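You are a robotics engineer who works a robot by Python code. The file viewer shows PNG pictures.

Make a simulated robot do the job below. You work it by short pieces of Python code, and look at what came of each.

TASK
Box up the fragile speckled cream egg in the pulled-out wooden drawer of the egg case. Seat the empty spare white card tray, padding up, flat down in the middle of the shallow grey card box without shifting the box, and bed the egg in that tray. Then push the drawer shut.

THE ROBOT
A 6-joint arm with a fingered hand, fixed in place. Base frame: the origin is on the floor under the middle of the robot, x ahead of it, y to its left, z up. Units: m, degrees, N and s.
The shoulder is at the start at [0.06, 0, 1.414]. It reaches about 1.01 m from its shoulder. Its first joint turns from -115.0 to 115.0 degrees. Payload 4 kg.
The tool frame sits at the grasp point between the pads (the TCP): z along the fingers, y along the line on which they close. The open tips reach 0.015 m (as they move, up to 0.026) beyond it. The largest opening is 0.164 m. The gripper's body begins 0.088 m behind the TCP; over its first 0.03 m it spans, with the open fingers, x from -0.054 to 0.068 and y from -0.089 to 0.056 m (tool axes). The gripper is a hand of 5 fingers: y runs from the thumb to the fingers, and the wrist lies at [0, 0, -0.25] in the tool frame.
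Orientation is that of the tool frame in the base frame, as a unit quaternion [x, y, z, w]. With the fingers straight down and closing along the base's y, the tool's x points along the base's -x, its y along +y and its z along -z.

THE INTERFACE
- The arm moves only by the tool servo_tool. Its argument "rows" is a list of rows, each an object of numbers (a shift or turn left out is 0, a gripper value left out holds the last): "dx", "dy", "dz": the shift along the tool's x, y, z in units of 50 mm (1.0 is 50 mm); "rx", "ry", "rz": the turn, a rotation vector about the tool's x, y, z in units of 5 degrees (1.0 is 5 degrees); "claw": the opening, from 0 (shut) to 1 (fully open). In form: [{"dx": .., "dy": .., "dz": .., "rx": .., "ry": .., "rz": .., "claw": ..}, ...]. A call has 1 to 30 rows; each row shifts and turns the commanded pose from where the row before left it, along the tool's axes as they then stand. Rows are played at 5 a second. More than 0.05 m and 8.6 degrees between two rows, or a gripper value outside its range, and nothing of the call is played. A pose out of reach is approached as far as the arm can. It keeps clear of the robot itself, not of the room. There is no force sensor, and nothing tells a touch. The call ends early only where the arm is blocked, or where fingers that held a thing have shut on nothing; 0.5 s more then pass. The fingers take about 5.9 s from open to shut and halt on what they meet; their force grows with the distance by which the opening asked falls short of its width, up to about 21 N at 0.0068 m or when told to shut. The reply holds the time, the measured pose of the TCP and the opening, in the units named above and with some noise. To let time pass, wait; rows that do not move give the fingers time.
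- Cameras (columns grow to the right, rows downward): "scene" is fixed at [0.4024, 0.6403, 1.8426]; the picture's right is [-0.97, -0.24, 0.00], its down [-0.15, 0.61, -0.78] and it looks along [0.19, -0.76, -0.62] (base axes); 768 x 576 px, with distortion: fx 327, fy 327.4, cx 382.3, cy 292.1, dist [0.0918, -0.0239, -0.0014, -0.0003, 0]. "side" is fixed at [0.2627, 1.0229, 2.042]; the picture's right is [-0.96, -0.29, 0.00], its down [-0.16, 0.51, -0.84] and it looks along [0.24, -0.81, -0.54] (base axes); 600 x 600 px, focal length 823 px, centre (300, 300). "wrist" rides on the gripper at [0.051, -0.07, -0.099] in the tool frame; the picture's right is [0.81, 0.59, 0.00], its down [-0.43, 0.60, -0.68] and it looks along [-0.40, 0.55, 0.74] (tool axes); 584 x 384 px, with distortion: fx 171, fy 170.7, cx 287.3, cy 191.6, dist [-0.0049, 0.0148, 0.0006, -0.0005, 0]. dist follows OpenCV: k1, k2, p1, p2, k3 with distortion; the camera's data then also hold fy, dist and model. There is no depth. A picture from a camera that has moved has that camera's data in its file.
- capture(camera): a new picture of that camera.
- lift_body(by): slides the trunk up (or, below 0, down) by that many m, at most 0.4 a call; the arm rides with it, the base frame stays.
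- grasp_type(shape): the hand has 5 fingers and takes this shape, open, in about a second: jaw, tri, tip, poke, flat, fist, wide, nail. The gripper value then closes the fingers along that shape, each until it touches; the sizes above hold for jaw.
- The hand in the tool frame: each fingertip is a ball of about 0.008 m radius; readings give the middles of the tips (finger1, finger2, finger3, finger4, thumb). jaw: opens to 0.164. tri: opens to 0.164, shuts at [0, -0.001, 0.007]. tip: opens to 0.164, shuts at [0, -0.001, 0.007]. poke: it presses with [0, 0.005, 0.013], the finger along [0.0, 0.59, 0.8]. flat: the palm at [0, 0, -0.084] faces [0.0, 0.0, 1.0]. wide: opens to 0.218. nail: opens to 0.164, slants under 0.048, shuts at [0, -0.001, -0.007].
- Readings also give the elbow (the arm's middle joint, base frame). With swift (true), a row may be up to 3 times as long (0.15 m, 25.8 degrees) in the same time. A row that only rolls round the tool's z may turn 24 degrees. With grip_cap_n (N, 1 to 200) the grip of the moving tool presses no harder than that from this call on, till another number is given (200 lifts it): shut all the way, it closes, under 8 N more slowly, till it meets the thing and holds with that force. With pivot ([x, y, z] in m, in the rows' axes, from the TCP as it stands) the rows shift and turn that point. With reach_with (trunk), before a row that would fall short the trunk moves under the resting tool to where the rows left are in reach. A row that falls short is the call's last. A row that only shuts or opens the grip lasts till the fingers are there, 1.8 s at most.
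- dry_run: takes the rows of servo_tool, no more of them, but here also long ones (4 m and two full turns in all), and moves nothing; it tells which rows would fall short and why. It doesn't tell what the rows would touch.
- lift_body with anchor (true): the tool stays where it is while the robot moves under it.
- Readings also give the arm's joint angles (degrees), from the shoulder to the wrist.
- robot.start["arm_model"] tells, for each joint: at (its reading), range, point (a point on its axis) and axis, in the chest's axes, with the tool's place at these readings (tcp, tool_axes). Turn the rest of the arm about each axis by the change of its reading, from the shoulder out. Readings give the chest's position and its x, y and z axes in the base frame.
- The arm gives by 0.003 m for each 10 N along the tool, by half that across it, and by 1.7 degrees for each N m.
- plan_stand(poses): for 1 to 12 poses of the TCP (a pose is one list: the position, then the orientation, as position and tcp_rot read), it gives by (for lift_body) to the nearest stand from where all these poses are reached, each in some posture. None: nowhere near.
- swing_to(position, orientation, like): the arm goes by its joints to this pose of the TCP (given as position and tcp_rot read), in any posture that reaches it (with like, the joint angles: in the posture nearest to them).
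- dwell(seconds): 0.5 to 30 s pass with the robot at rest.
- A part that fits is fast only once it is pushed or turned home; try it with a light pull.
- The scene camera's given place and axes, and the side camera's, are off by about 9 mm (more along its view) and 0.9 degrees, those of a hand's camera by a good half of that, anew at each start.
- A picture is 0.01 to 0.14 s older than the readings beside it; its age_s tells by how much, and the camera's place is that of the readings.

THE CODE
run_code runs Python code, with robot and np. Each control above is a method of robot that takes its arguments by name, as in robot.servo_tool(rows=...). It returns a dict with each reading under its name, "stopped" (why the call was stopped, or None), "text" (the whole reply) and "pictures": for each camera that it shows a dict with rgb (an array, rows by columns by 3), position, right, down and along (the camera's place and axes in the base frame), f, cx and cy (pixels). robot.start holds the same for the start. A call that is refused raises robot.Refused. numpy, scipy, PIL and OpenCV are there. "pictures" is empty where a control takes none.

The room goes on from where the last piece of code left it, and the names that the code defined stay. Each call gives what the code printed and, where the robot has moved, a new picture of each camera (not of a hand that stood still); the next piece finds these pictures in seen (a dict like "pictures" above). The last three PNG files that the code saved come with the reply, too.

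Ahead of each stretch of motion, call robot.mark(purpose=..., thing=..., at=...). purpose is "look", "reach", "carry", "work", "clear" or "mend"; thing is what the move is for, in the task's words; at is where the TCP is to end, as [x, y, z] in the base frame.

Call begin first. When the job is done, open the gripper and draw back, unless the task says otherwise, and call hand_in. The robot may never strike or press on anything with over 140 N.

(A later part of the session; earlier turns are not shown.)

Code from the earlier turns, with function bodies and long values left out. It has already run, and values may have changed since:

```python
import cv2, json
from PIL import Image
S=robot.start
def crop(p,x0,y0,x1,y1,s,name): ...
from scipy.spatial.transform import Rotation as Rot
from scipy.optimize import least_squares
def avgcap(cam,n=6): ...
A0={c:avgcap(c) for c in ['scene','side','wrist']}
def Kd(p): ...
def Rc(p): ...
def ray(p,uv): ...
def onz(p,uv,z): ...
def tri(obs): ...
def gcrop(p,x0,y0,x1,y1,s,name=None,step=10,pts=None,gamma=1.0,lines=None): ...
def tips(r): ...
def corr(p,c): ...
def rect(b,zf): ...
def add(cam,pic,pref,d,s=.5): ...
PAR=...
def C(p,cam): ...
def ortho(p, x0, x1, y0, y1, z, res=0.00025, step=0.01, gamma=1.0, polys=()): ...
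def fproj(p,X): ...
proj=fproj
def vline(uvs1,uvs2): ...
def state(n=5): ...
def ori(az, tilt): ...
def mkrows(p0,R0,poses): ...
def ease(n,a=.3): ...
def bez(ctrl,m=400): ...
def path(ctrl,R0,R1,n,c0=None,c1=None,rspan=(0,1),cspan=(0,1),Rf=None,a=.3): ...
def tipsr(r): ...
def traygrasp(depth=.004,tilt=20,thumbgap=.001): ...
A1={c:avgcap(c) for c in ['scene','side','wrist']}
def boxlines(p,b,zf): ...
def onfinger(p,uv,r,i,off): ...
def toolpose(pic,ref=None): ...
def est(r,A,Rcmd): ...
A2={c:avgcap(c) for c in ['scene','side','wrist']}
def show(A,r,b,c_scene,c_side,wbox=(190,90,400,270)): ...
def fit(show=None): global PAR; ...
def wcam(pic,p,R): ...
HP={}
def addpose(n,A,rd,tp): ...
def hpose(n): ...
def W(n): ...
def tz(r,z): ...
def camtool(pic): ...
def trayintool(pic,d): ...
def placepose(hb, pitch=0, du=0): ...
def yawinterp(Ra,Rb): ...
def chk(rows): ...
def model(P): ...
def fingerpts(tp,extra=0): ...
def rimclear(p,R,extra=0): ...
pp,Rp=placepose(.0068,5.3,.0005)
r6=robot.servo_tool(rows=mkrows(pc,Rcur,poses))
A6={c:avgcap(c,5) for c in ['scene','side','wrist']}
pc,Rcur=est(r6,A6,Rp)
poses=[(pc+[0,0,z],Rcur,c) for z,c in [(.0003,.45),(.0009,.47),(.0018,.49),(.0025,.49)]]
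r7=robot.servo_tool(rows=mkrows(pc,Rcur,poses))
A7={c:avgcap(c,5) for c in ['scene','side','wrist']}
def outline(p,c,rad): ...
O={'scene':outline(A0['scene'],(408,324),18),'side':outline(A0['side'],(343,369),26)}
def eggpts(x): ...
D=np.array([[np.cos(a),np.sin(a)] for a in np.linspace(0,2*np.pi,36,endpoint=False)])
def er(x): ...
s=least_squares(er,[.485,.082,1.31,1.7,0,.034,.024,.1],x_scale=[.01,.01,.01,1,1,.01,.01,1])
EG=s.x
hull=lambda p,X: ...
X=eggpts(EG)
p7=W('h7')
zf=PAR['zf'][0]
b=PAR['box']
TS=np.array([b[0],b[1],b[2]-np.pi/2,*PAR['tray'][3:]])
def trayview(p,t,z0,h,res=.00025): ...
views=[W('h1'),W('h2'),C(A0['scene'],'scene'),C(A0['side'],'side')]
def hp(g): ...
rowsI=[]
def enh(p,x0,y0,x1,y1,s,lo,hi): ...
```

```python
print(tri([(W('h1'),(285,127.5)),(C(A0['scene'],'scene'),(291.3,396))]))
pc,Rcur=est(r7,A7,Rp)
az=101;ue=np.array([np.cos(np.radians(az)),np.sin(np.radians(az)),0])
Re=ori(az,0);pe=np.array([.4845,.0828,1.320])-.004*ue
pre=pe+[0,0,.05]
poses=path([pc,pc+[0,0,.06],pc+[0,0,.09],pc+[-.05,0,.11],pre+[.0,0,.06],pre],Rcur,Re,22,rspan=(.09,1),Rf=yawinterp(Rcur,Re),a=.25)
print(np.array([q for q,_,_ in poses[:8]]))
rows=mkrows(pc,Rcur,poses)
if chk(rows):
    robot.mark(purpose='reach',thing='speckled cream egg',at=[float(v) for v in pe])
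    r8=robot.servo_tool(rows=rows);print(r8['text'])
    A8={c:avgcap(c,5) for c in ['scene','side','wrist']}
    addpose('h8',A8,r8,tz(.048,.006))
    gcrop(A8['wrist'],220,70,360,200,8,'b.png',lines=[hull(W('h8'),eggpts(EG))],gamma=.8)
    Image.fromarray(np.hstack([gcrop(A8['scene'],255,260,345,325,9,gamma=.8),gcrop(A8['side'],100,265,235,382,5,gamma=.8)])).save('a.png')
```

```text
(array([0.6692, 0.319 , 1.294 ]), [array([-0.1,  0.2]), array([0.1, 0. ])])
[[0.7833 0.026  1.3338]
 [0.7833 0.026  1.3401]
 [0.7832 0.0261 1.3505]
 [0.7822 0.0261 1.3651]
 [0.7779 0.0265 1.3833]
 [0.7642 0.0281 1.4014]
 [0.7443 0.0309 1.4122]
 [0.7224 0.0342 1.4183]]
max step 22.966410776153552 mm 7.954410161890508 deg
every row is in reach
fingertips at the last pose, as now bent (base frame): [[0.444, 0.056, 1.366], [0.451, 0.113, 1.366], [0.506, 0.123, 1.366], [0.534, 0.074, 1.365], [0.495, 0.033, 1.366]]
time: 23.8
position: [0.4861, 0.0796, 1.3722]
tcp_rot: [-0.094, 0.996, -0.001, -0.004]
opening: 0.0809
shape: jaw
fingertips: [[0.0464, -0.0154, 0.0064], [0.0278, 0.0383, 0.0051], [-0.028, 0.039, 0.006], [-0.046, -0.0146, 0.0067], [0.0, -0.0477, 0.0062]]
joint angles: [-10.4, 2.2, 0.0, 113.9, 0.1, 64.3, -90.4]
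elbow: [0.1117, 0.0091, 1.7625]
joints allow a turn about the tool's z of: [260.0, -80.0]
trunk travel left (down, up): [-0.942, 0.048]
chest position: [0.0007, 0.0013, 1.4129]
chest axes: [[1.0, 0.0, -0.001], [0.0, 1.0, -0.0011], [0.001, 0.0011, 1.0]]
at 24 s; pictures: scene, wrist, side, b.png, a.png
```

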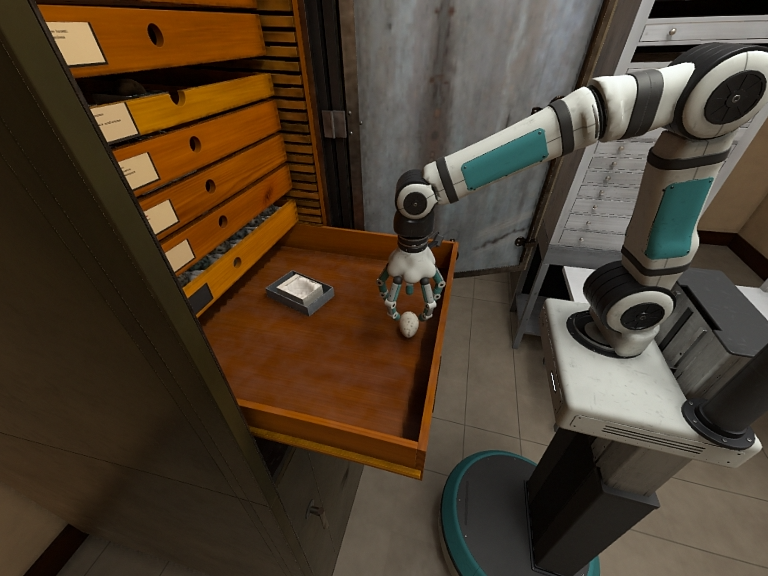

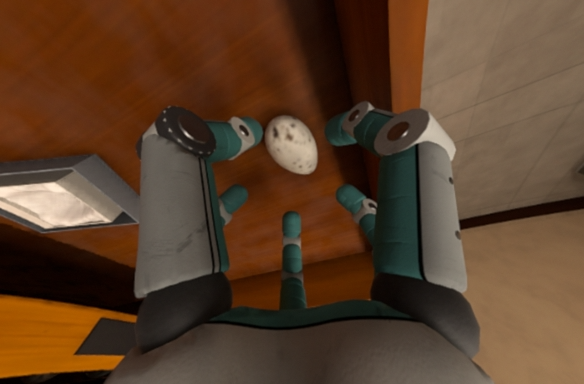

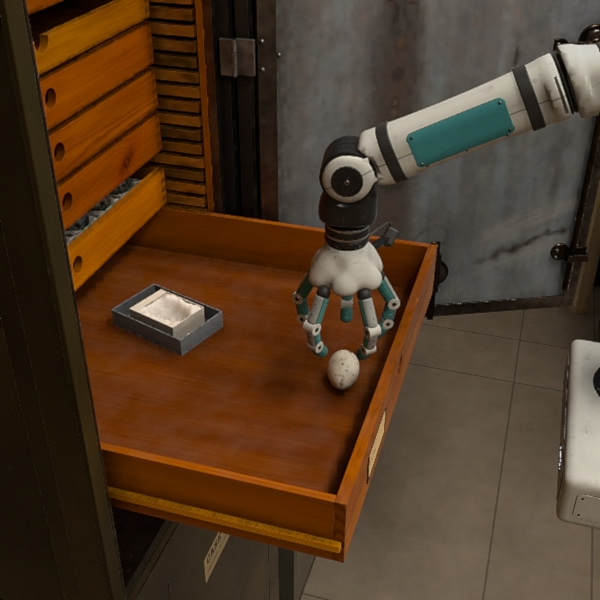

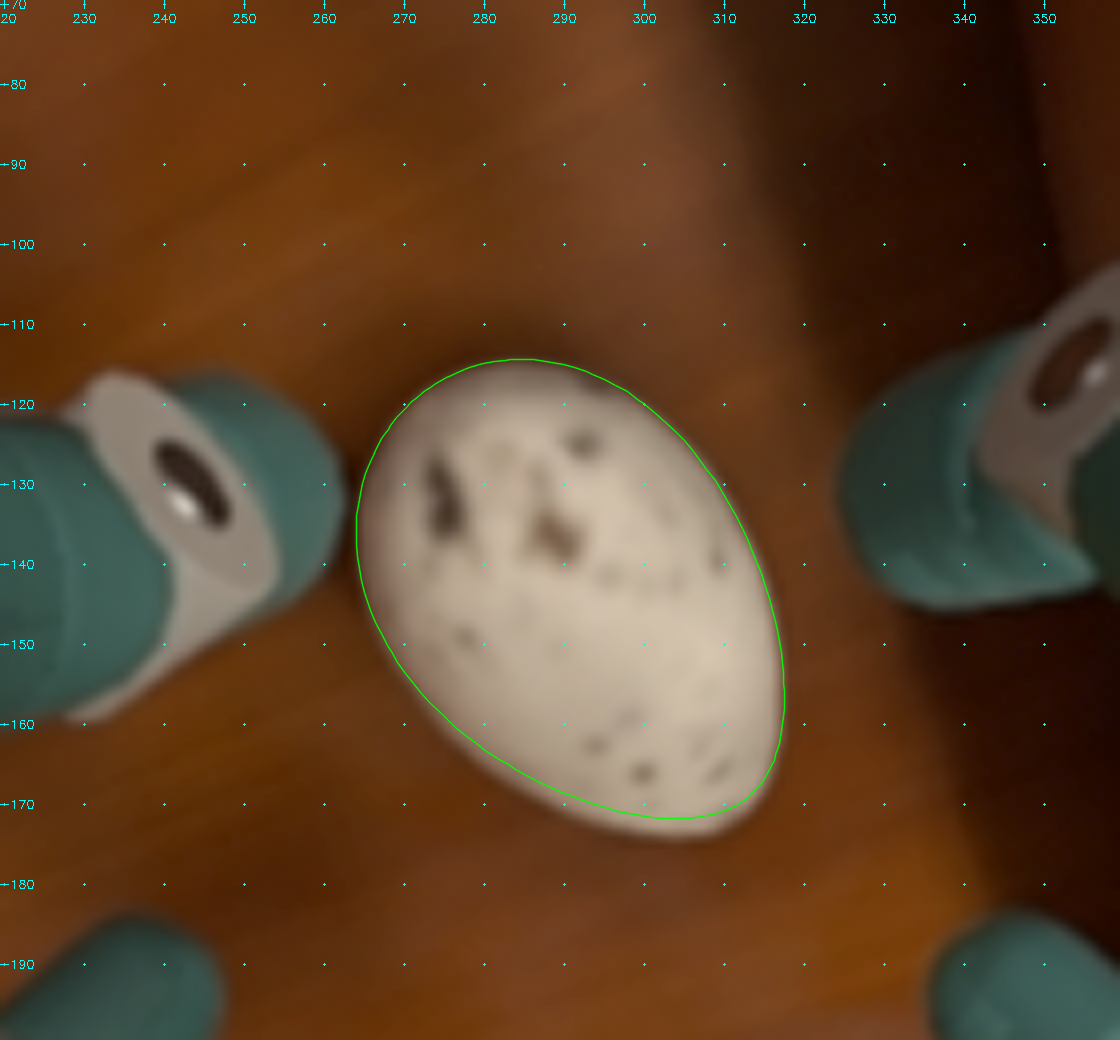

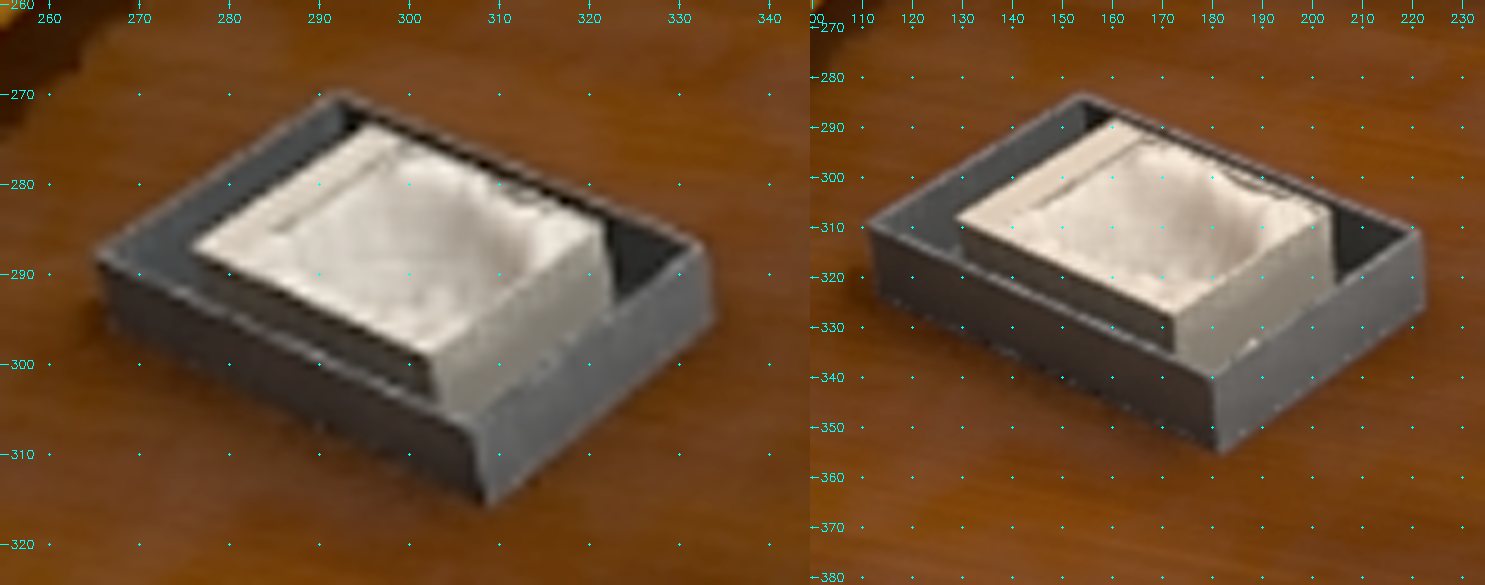

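```python
def outline(p,c,rad,ratio=.36,lo=24):
    im=cv2.resize(p['rgb'][c[1]-rad:c[1]+rad,c[0]-rad:c[0]+rad],None,fx=8,fy=8,interpolation=cv2.INTER_CUBIC).astype(np.float32)
    B=im[...,2];mx=cv2.dilate(B,cv2.getStructuringElement(2,(25,25)))
    m=((B>ratio*im[...,0])&(B>lo)&(B>.55*mx)&(im[...,0]>im[...,1])).astype(np.uint8)
    m=cv2.morphologyEx(m,cv2.MORPH_OPEN,np.ones((9,9),np.uint8))
    n,l=cv2.connectedComponents(m);m=(l==l[rad*8,rad*8]).astype(np.uint8)
    k=max(cv2.findContours(m,0,1)[0],key=len)[:,0]
    return (k+.5)/8-.5+[c[0]-rad,c[1]-rad]
pc,Rcur=est(r8,A8,Re);PAR['h8']=np.r_[pc-r8['position'],(Rcur*Rot.from_quat(r8['tcp_rot']).inv()).as_rotvec()]
OO=[(C(A0['scene'],'scene'),outline(A0['scene'],(408,324),18)),(C(A0['side'],'side'),outline(A0['side'],(343,369),26)),(W('h8'),outline(A8['wrist'],(291,146),36))]
def er(x):
    X=eggpts(x[:8]);r=[]
    for i,(p,o) in enumerate(OO): r+=list((((proj(p,X)+x[8+2*i:10+2*i])@D.T).max(0)-(o@D.T).max(0))/.6)
    return np.r_[r,(X[:,2].min()-PAR['zf'][0])/.0006,(x[4]+.08)/.1,(x[7]-.1)/.1,x[8:]/.6]
s=least_squares(er,np.r_[EG[:8],np.zeros(6)],x_scale=[.01,.01,.01,1,1,.01,.01,1]+[10]*6);EG=s.x[:8];print(s.x,np.degrees(EG[3:5]),np.abs(s.fun).max())
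X=eggpts(EG)
Image.fromarray(np.hstack([gcrop(A0['scene'],383,299,433,349,9,lines=[hull(OO[0][0],X)],gamma=.7),gcrop(A0['side'],318,344,368,394,9,lines=[hull(OO[1][0],X)],gamma=.7),gcrop(A8['wrist'],253,107,328,182,6,lines=[hull(OO[2][0],X)],gamma=.7)])).save('c.png')
def contacts(p,R,X):
    out=[]
    for i in range(5):
        for r in np.arange(.05,.01,-.0002):
            t=p+R.apply(tz(r,.006)[i]);d=np.linalg.norm(X-t,axis=1)
            if d.min()<.008:
                n=(t-X[d.argmin()])/d.min();out.append((r*1000,np.degrees(np.arcsin(n[2]))));break
    return np.round(out,1).T
az=np.degrees(EG[3]);ue=np.array([np.cos(EG[3]),np.sin(EG[3]),0])
for tl in [0,-3]:
  for c in [.003,.005]:
    for dz in [.003,.005]:
        print(tl,c,dz,contacts(EG[:3]-c*ue+[0,0,.006+dz],ori(az,tl),X).tolist())
Image.fromarray(np.hstack([ortho(C(A8[c],c),.70,.89,-.06,.10,zf+.0335,res=.0003) for c in ['scene','side']])).save('a.png')
```

```text
[ 0.4844  0.0826  1.3081  1.7724 -0.0236  0.0354  0.0222  0.19    0.0667  0.2768 -0.0764  0.3015 -0.21    0.2204] [101.551   -1.3535] 1.6832168519716126
0 0.003 0.003 [[31.6, 36.6, 36.6, 31.4, 40.2], [2.5, 3.3, 9.0, 11.3, 5.5]]
0 0.003 0.005 [[31.2, 36.2, 36.2, 31.2, 40.0], [17.3, 16.6, 10.7, 8.7, 9.8]]
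0 0.005 0.003 [[31.2, 37.6, 37.8, 31.2, 38.2], [2.5, 1.9, 7.7, 11.0, 5.5]]
0 0.005 0.005 [[30.8, 37.4, 37.4, 31.0, 38.0], [17.4, 16.4, 10.6, 8.6, 9.8]]
-3 0.003 0.003 [[31.4, 37.0, 37.0, 31.4, 39.6], [6.3, 3.2, 8.8, -2.2, 10.6]]
-3 0.003 0.005 [[31.2, 36.8, 36.8, 31.2, 39.2], [3.8, 5.1, 11.0, 12.3, 15.0]]
-3 0.005 0.003 [[31.2, 38.2, 38.0, 31.0, 37.6], [6.1, 1.9, 8.0, -2.3, 9.8]]
-3 0.005 0.005 [[30.8, 37.8, 37.8, 30.8, 37.2], [3.9, 4.8, 10.8, 12.4, 14.3]]
at 24 s; pictures: c.png, a.png
```

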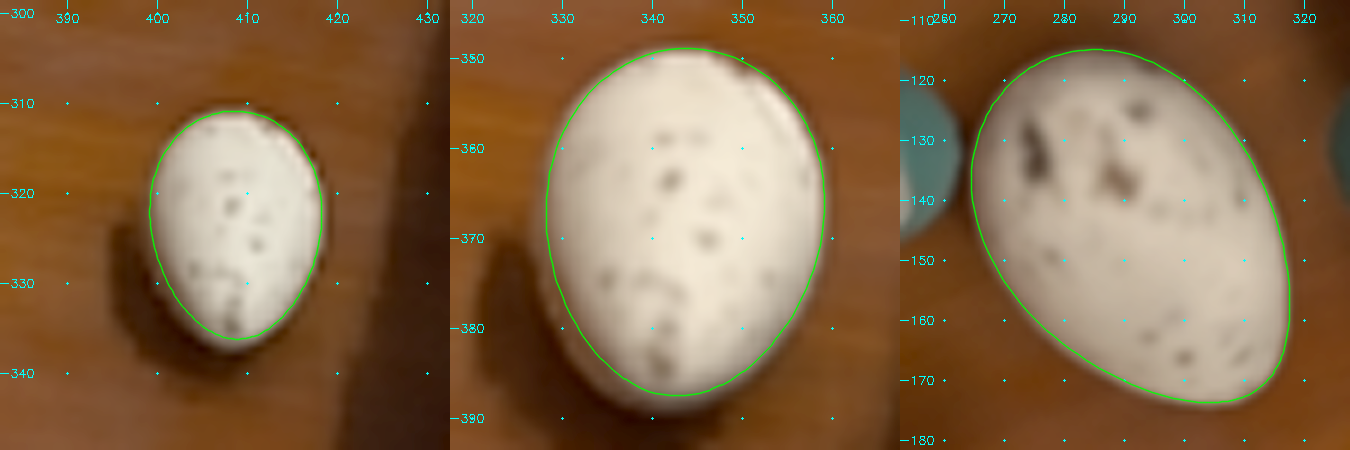

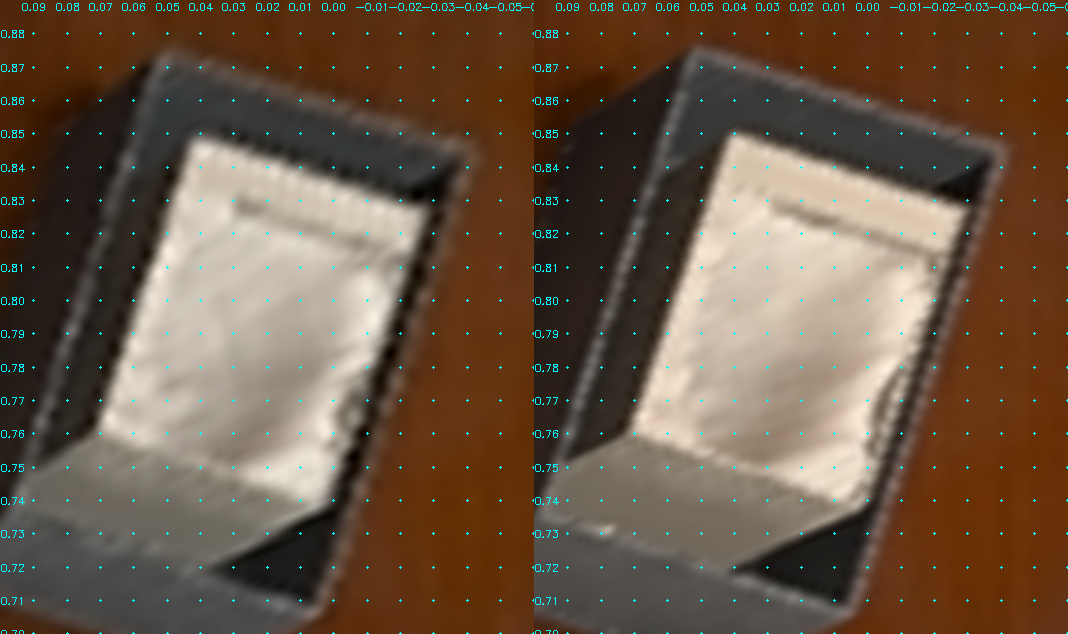

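```python
for tl in [0,2,3,4]:
    print(tl,robot.plan_stand(poses=[[.783,.026,1.335,*ori(-18,tl).as_quat()],[.781,.026,1.355,*ori(-18,tl+1).as_quat()]])['text'])
Re=ori(101.5,-1);pe=EG[:3]+[.0004,0,0]-.0047*ue+[0,0,.006+.0063]
poses=path([pc,pe+[0,0,.02],pe],Rcur,Re,7,.49,.44,cspan=(.5,1),a=.45)
r9=robot.servo_tool(rows=mkrows(pc,Rcur,poses));print(r9['text'],pe)
A9={c:avgcap(c,5) for c in ['scene','side','wrist']}
def setpose(n,A,r,Rcmd,pcmd=None):
    addpose(n,A,r,np.array(r['fingertips']));p,R=est(r,A,Rcmd)
    if pcmd is not None: p=.6*p+.4*pcmd
    PAR[n]=np.r_[p-r['position'],(R*Rot.from_quat(r['tcp_rot']).inv()).as_rotvec()];return p,R
pc,Rcur=setpose('h9',A9,r9,Re,pe);print(pc)
def showegg(A,n,X,cs,cd):
    p,R=hpose(n);T=p+R.apply(HP[n][2])
    gcrop(A['wrist'],210,90,375,245,7,'b.png',lines=[hull(W(n),X)],pts=proj(W(n),T),gamma=.8)
    s,d=C(A['scene'],'scene'),C(A['side'],'side')
    Image.fromarray(np.hstack([gcrop(A['scene'],cs[0]-40,cs[1]-40,cs[0]+40,cs[1]+40,9,gamma=.8,pts=proj(s,T),lines=[hull(s,X)]),gcrop(A['side'],cd[0]-60,cd[1]-60,cd[0]+60,cd[1]+60,6,gamma=.8,pts=proj(d,T),lines=[hull(d,X)])])).save('a.png')
showegg(A9,'h9',eggpts(EG),(408,318),(343,360));print(contacts(pc,Rcur,eggpts(EG)))
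```

```text
0 by: None
2 by: None
3 by: None
4 by: None
time: 25.6
position: [0.4851, 0.0789, 1.321]
tcp_rot: [-0.101, 0.995, -0.01, 0.0]
opening: 0.0734
shape: jaw
fingertips: [[0.0433, -0.0135, 0.0058], [0.0266, 0.035, 0.0061], [-0.0256, 0.0362, 0.0054], [-0.0422, -0.0126, 0.0058], [-0.0002, -0.0439, 0.0068]]
joint angles: [-10.9, 5.4, 0.0, 118.0, -1.2, 56.7, -90.0]
elbow: [0.1306, 0.0154, 1.7629]
joints allow a turn about the tool's z of: [260.0, -80.0]
trunk travel left (down, up): [-0.942, 0.048]
chest position: [0.0006, 0.0014, 1.413]
chest axes: [[1.0, 0.0, -0.0009], [0.0, 1.0, -0.0011], [0.0009, 0.0011, 1.0]] [0.4858 0.078  1.3204]
[0.485  0.0785 1.3208]
[[30.4 36.4 36.8 30.8 38.2]
 [14.6 13.8 19.1  5.  17.8]]
at 26 s; pictures: scene, wrist, side, b.png, a.png
```

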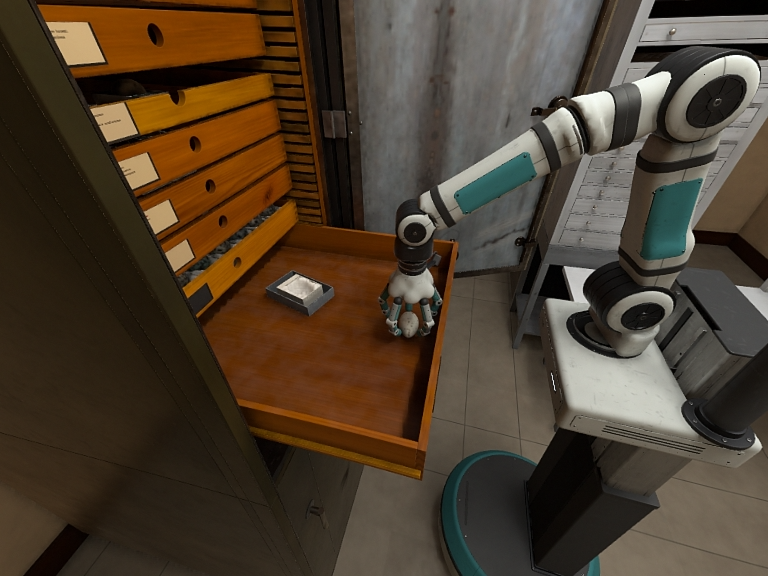

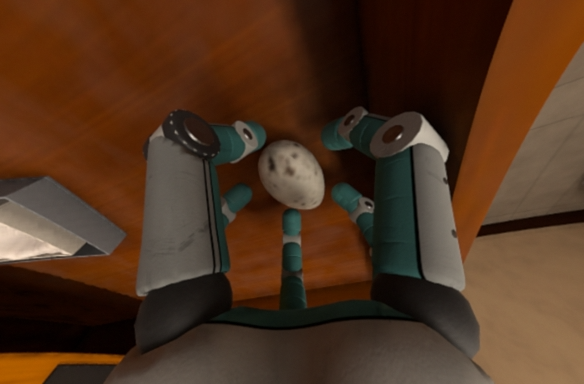

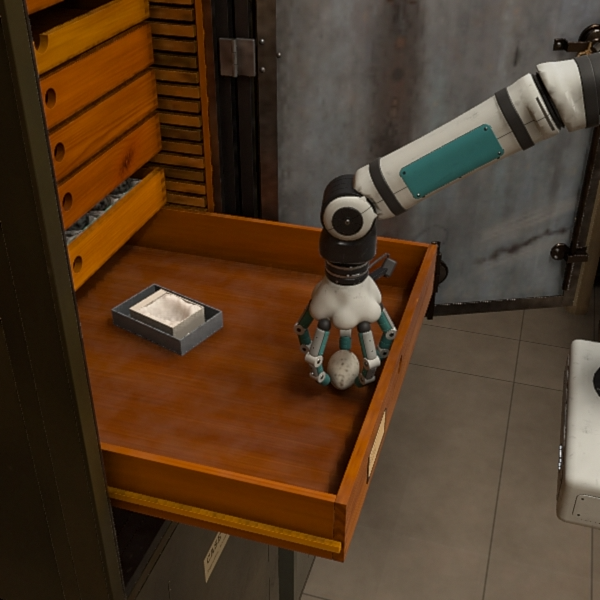

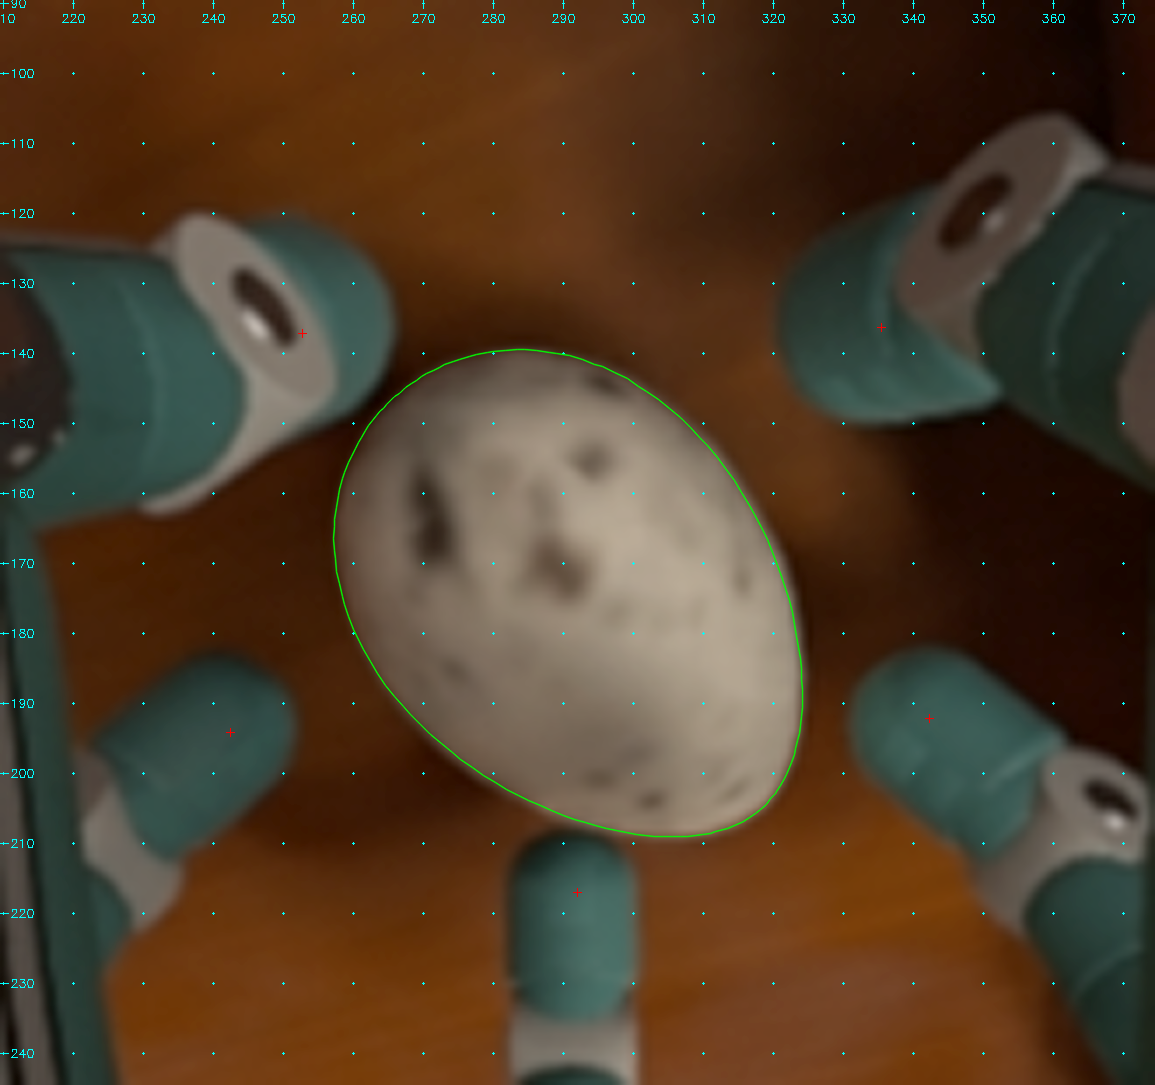

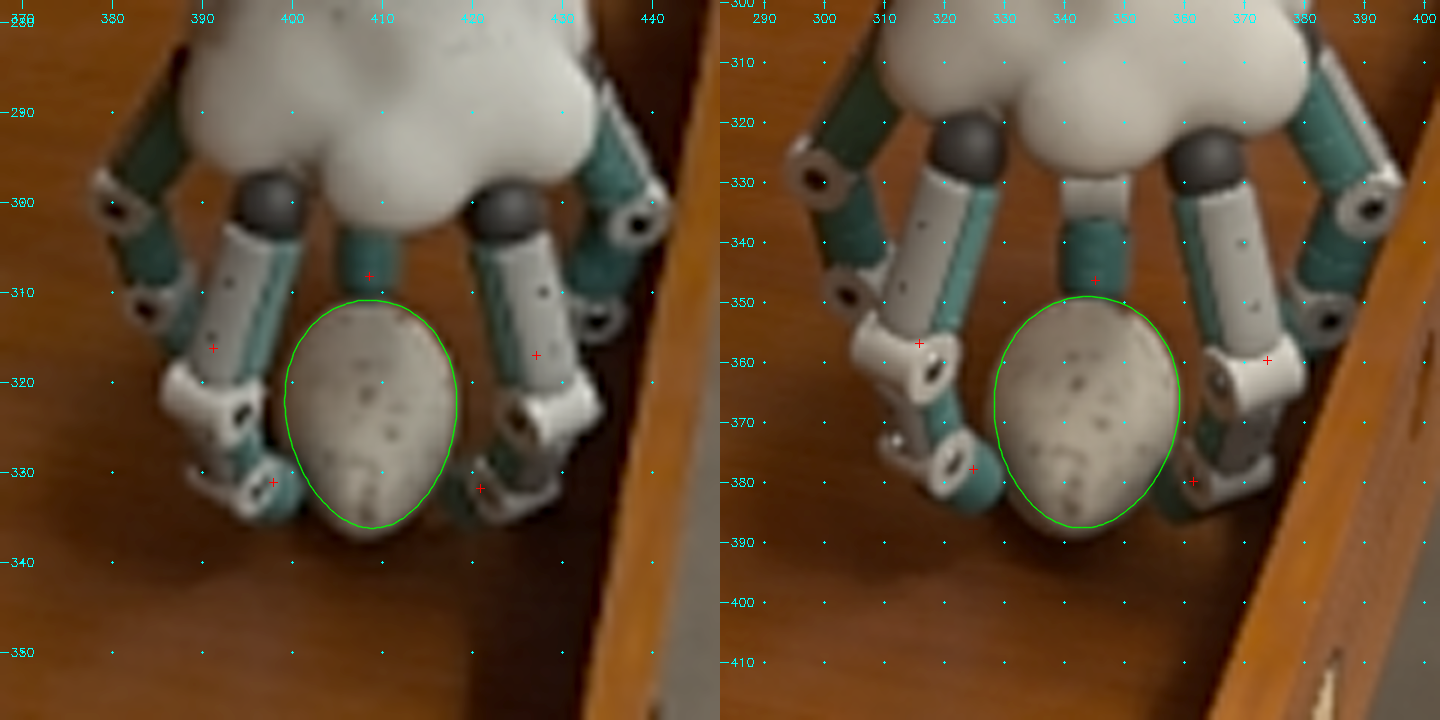

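```python
AM=S['arm_model']
def fk(q,chest=np.array([.003,.001,1.4143])):
    p=np.array(AM['tcp']);R=Rot.from_matrix(np.array(AM['tool_axes']).T)
    for i in reversed(range(7)):
        if i==2: continue
        Q=Rot.from_rotvec(np.array(AM['axis'][i])*np.radians(q[i]-AM['at'][i]));o=np.array(AM['point'][i])
        p=o+Q.apply(p-o);R=Q*R
    return p+chest,R
def ik(p,R,q0):
    def f(q):
        a,b=fk(q);return np.r_[(a-p)*4,(b*R.inv()).as_rotvec(),q[2]]
    s=least_squares(f,q0);return np.round(s.x,1),round(float(np.abs(s.fun).max()),4)
print(fk(r7['joint angles'])[0],r7['position'])
for tl in [2,3,4,5,6,8]:
    pt=np.array([.783,.026,1.336]);Rt=ori(-18,tl)
    print(tl,ik(pt,Rt,r7['joint angles']),ik(pt-[0,0,.045],Rt,r7['joint angles'])[0][5])
    ps=path([pc,pc+[0,0,.05],pt+[-.05,0,.0],pt],Rcur,Rt,10,Rf=yawinterp(Rcur,Rt))
    print(robot.dry_run(rows=mkrows(pc,Rcur,ps))['text'][:400])
```

```text
[0.7826 0.0251 1.3358] [0.7829, 0.0264, 1.3317]
2 (array([-2.2, 53.8,  0. , 42.5, -0.7, 81.8, 20.3]), 0.0) 76.1
every row is in reach
fingertips at the last pose, as now bent (base frame): [[0.784, 0.071, 1.33], [0.825, 0.039, 1.332], [0.81, -0.01, 1.332], [0.758, -0.01, 1.33], [0.742, 0.039, 1.328]]
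3 (array([-2.4, 52.6, -0. , 44.8, -1.1, 79.9, 20.5]), 0.0) 74.3
every row is in reach
fingertips at the last pose, as now bent (base frame): [[0.784, 0.071, 1.33], [0.825, 0.039, 1.333], [0.81, -0.01, 1.333], [0.758, -0.01, 1.33], [0.742, 0.039, 1.327]]
4 (array([-2.5, 51.4,  0. , 46.8, -1.4, 78.1, 20.7]), 0.0) 72.5
every row is in reach
fingertips at the last pose, as now bent (base frame): [[0.784, 0.071, 1.33], [0.825, 0.039, 1.333], [0.81, -0.01, 1.333], [0.758, -0.01, 1.33], [0.742, 0.039, 1.326]]
5 (array([-2.6, 50.3, -0. , 48.8, -1.8, 76.3, 21. ]), 0.0) 70.8
every row is in reach
fingertips at the last pose, as now bent (base frame): [[0.784, 0.071, 1.329], [0.825, 0.039, 1.334], [0.81, -0.01, 1.334], [0.759, -0.01, 1.329], [0.742, 0.039, 1.326]]
6 (array([-2.7, 49.3, -0. , 50.7, -2.2, 74.5, 21.2]), 0.0) 69.1
every row is in reach
fingertips at the last pose, as now bent (base frame): [[0.784, 0.071, 1.329], [0.825, 0.04, 1.334], [0.81, -0.01, 1.334], [0.759, -0.01, 1.329], [0.743, 0.039, 1.325]]
8 (array([-3. , 47.3, -0. , 54.2, -3. , 71.1, 21.8]), 0.0) 65.8
every row is in reach
fingertips at the last pose, as now bent (base frame): [[0.784, 0.071, 1.329], [0.825, 0.04, 1.336], [0.81, -0.01, 1.336], [0.759, -0.01, 1.329], [0.743, 0.039, 1.323]]
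at 26 s; pictures: scene, wrist, side
```

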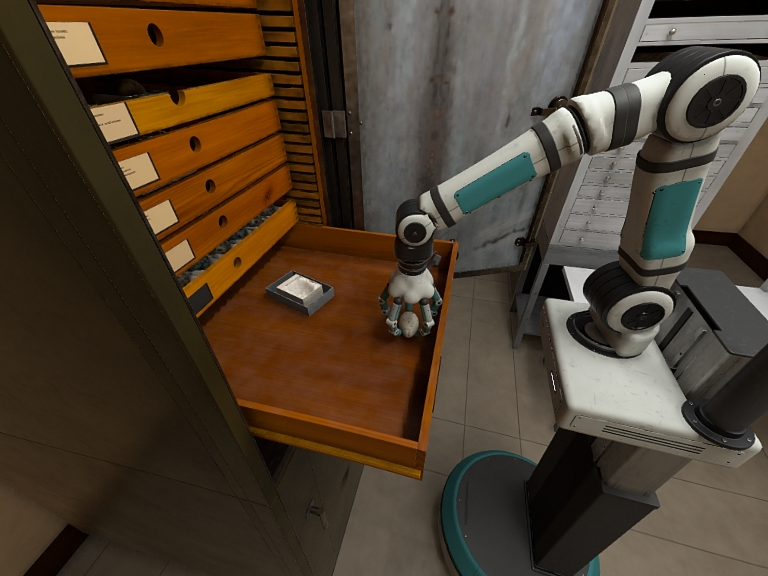

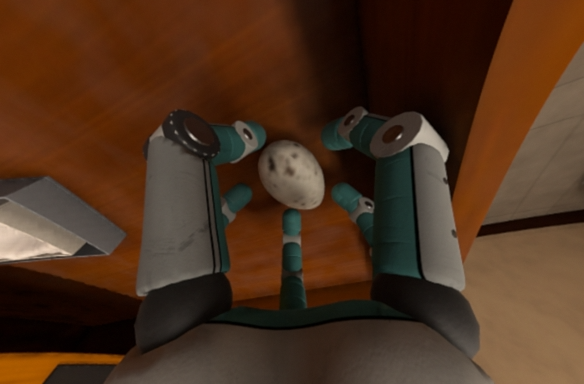

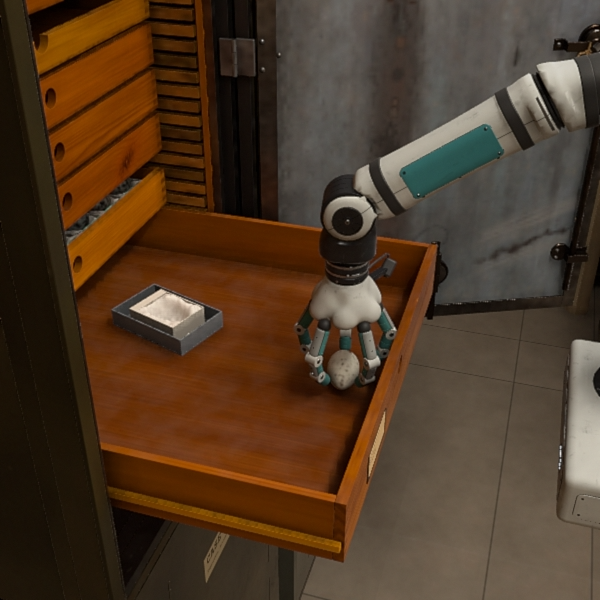

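```python
r10=robot.servo_tool(rows=[{'claw':0.0}],grip_cap_n=3);print(r10['text'])
A10={c:avgcap(c,5) for c in ['scene','side','wrist']}
pc,Rcur=setpose('h10',A10,r10,Re,pc);print(pc,np.linalg.norm(np.array(r10['fingertips'])[:,:2],axis=1))
showegg(A10,'h10',eggpts(EG),(408,318),(343,360))
```

```text
time: 27.7
position: [0.4856, 0.0791, 1.3211]
tcp_rot: [-0.101, 0.995, -0.01, 0.0]
opening: 0.0551
shape: jaw
fingertips: [[0.0284, -0.0095, 0.0059], [0.0214, 0.0299, 0.0057], [-0.0225, 0.029, 0.0065], [-0.0266, -0.0089, 0.0063], [0.0009, -0.0347, 0.005]]
joint angles: [-10.9, 5.5, 0.0, 117.9, -1.2, 56.7, -90.0]
elbow: [0.1306, 0.0154, 1.7629]
joints allow a turn about the tool's z of: [260.0, -80.0]
trunk travel left (down, up): [-0.942, 0.048]
chest position: [0.0007, 0.0014, 1.4129]
chest axes: [[1.0, 0.0, -0.001], [0.0, 1.0, -0.0011], [0.001, 0.0011, 1.0]]
[0.4851 0.0788 1.321 ] [0.0299 0.0368 0.0367 0.028  0.0347]
at 28 s; pictures: scene, wrist, side, b.png, a.png
```

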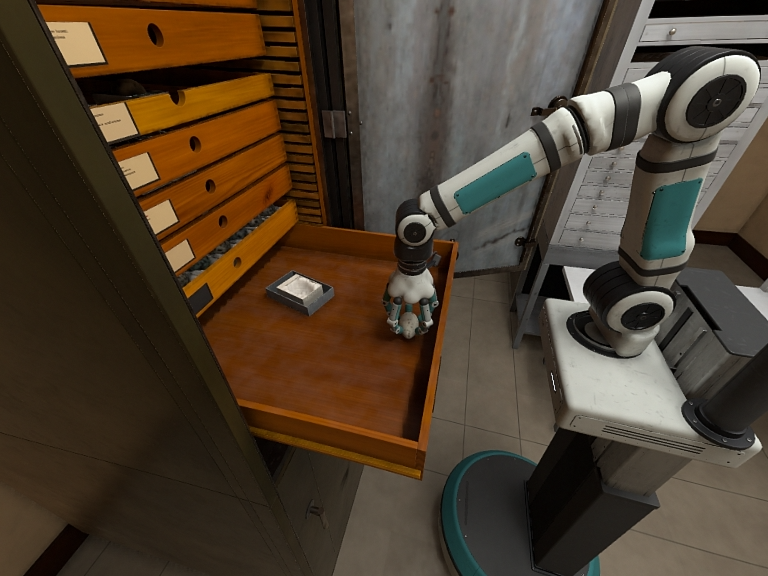

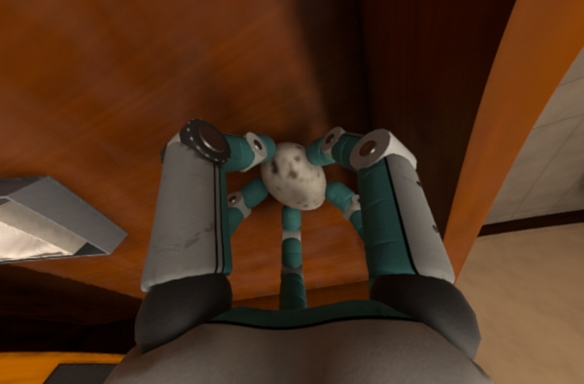

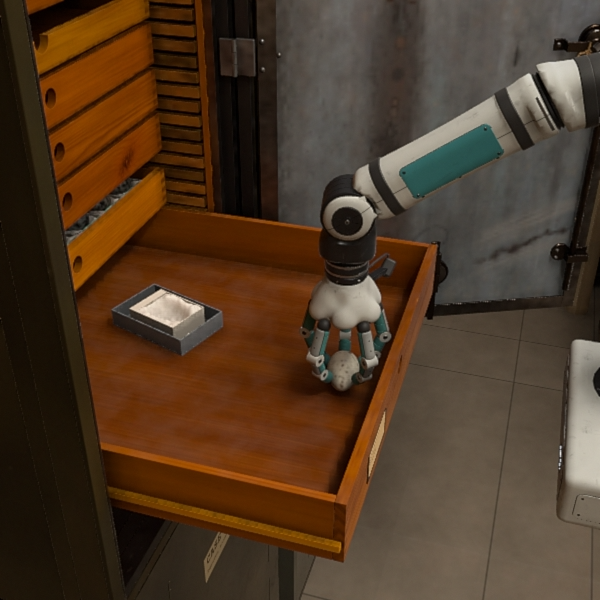

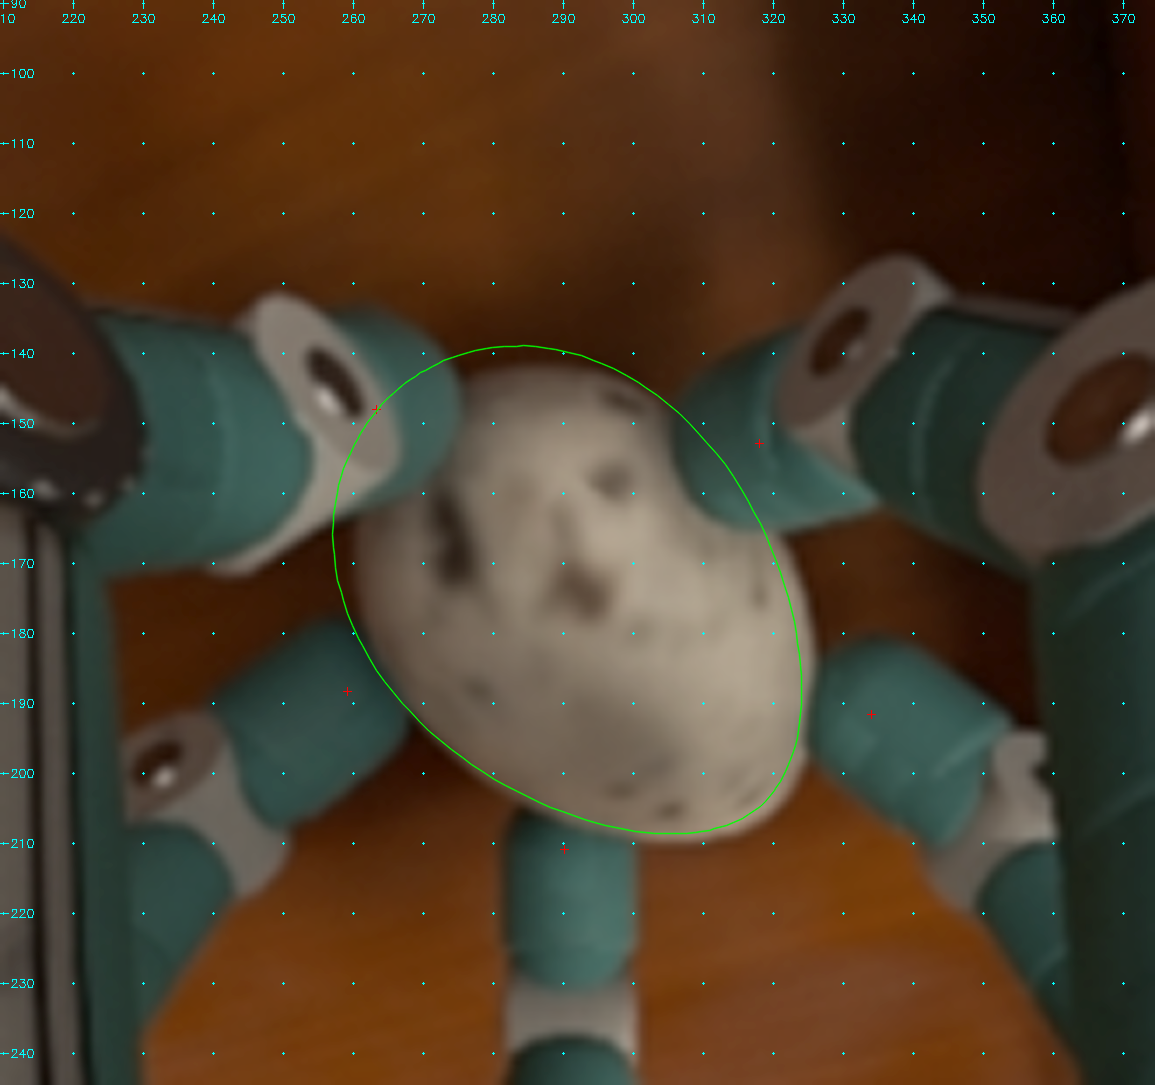

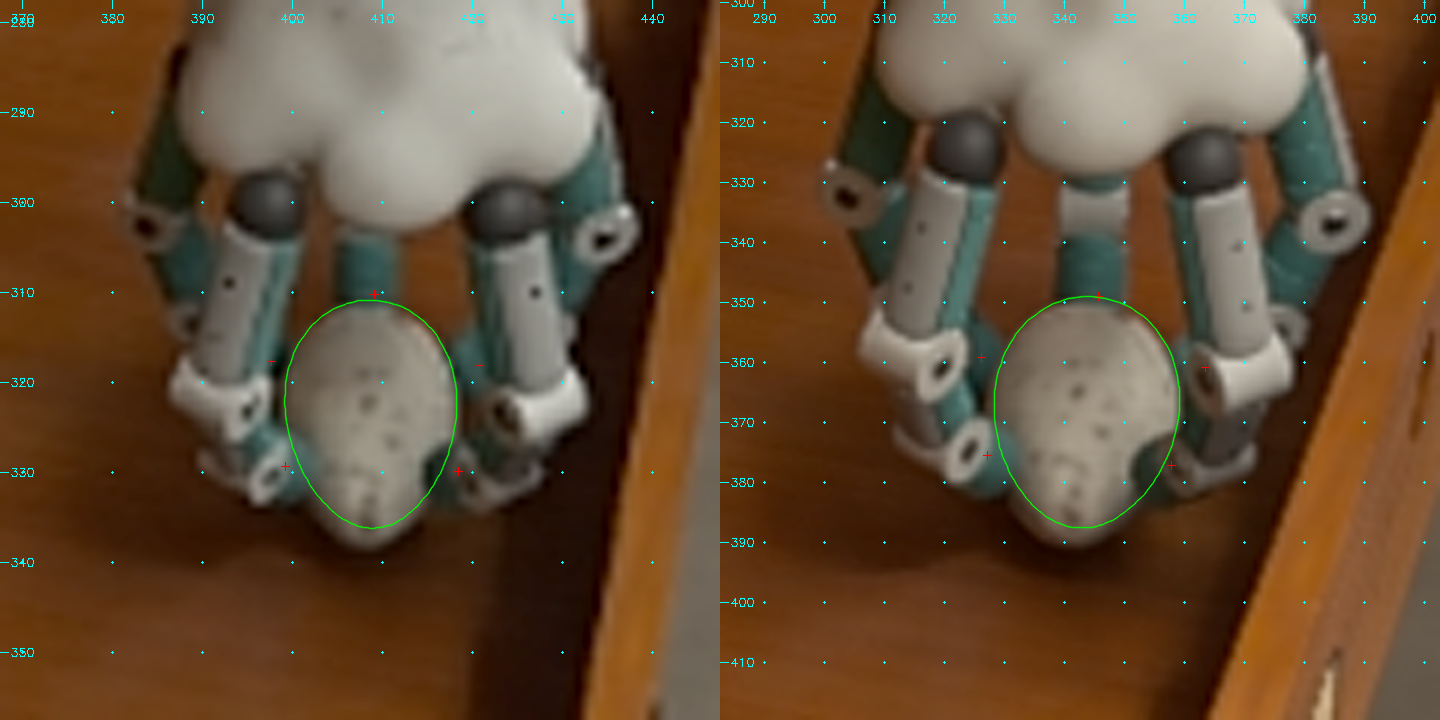

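```python
robot.mark(purpose='carry',thing='speckled cream egg',at=[.782,.027,1.335])
up=pc+[0,0,.008]
poses=path([pc,up],Rcur,Rcur,3)
r11=robot.servo_tool(rows=mkrows(pc,Rcur,poses));print(r11['text'])
A11={c:avgcap(c,5) for c in ['scene','side','wrist']}
pc,Rcur=setpose('h11',A11,r11,Re,up);print(pc,np.linalg.norm(np.array(r11['fingertips'])[:,:2],axis=1))
SP=np.array([[274,167],[296.5,158],[292.5,174.5],[318,174],[305,204],[278,188]],np.float32)
def track(a,b):
    g=lambda p:cv2.resize(hp2(p['rgb']),None,fx=3,fy=3,interpolation=cv2.INTER_CUBIC)
    q,st,e=cv2.calcOpticalFlowPyrLK(g(a),g(b),SP*3+1,None,winSize=(31,31),maxLevel=2)
    return np.round((q-1)/3-SP,2)
def hp2(im):
    g=np.log(im.astype(np.float32).mean(2)+10);return np.clip(128+400*(g-cv2.GaussianBlur(g,(0,0),4)),0,255).astype(np.uint8)
print(track(A10['wrist'],A11['wrist']).T)
showegg(A11,'h11',eggpts(EG)+.002*ue+[0,0,.008],(408,318),(343,360))
```

```text
time: 28.8
position: [0.4851, 0.0784, 1.3299]
tcp_rot: [-0.101, 0.995, -0.01, 0.0]
opening: 0.0545
shape: jaw
fingertips: [[0.0284, -0.0095, 0.0059], [0.0211, 0.0296, 0.0054], [-0.0225, 0.029, 0.0065], [-0.0266, -0.0089, 0.0063], [0.0006, -0.0353, 0.0057]]
joint angles: [-11.0, 4.8, 0.0, 117.3, -1.2, 57.9, -90.0]
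elbow: [0.1252, 0.0143, 1.7642]
joints allow a turn about the tool's z of: [260.0, -80.0]
trunk travel left (down, up): [-0.942, 0.048]
chest position: [0.0006, 0.0013, 1.413]
chest axes: [[1.0, 0.0, -0.0009], [0.0, 1.0, -0.0011], [0.0009, 0.0011, 1.0]]
[0.4851 0.0787 1.3295] [0.0299 0.0364 0.0367 0.028  0.0353]
[[-0.02 -0.02 -0.02  0.07  0.15 -0.07]
 [-0.08 -0.06 -0.04  0.16 -0.37  0.06]]
at 29 s; pictures: scene, wrist, side, b.png, a.png
```

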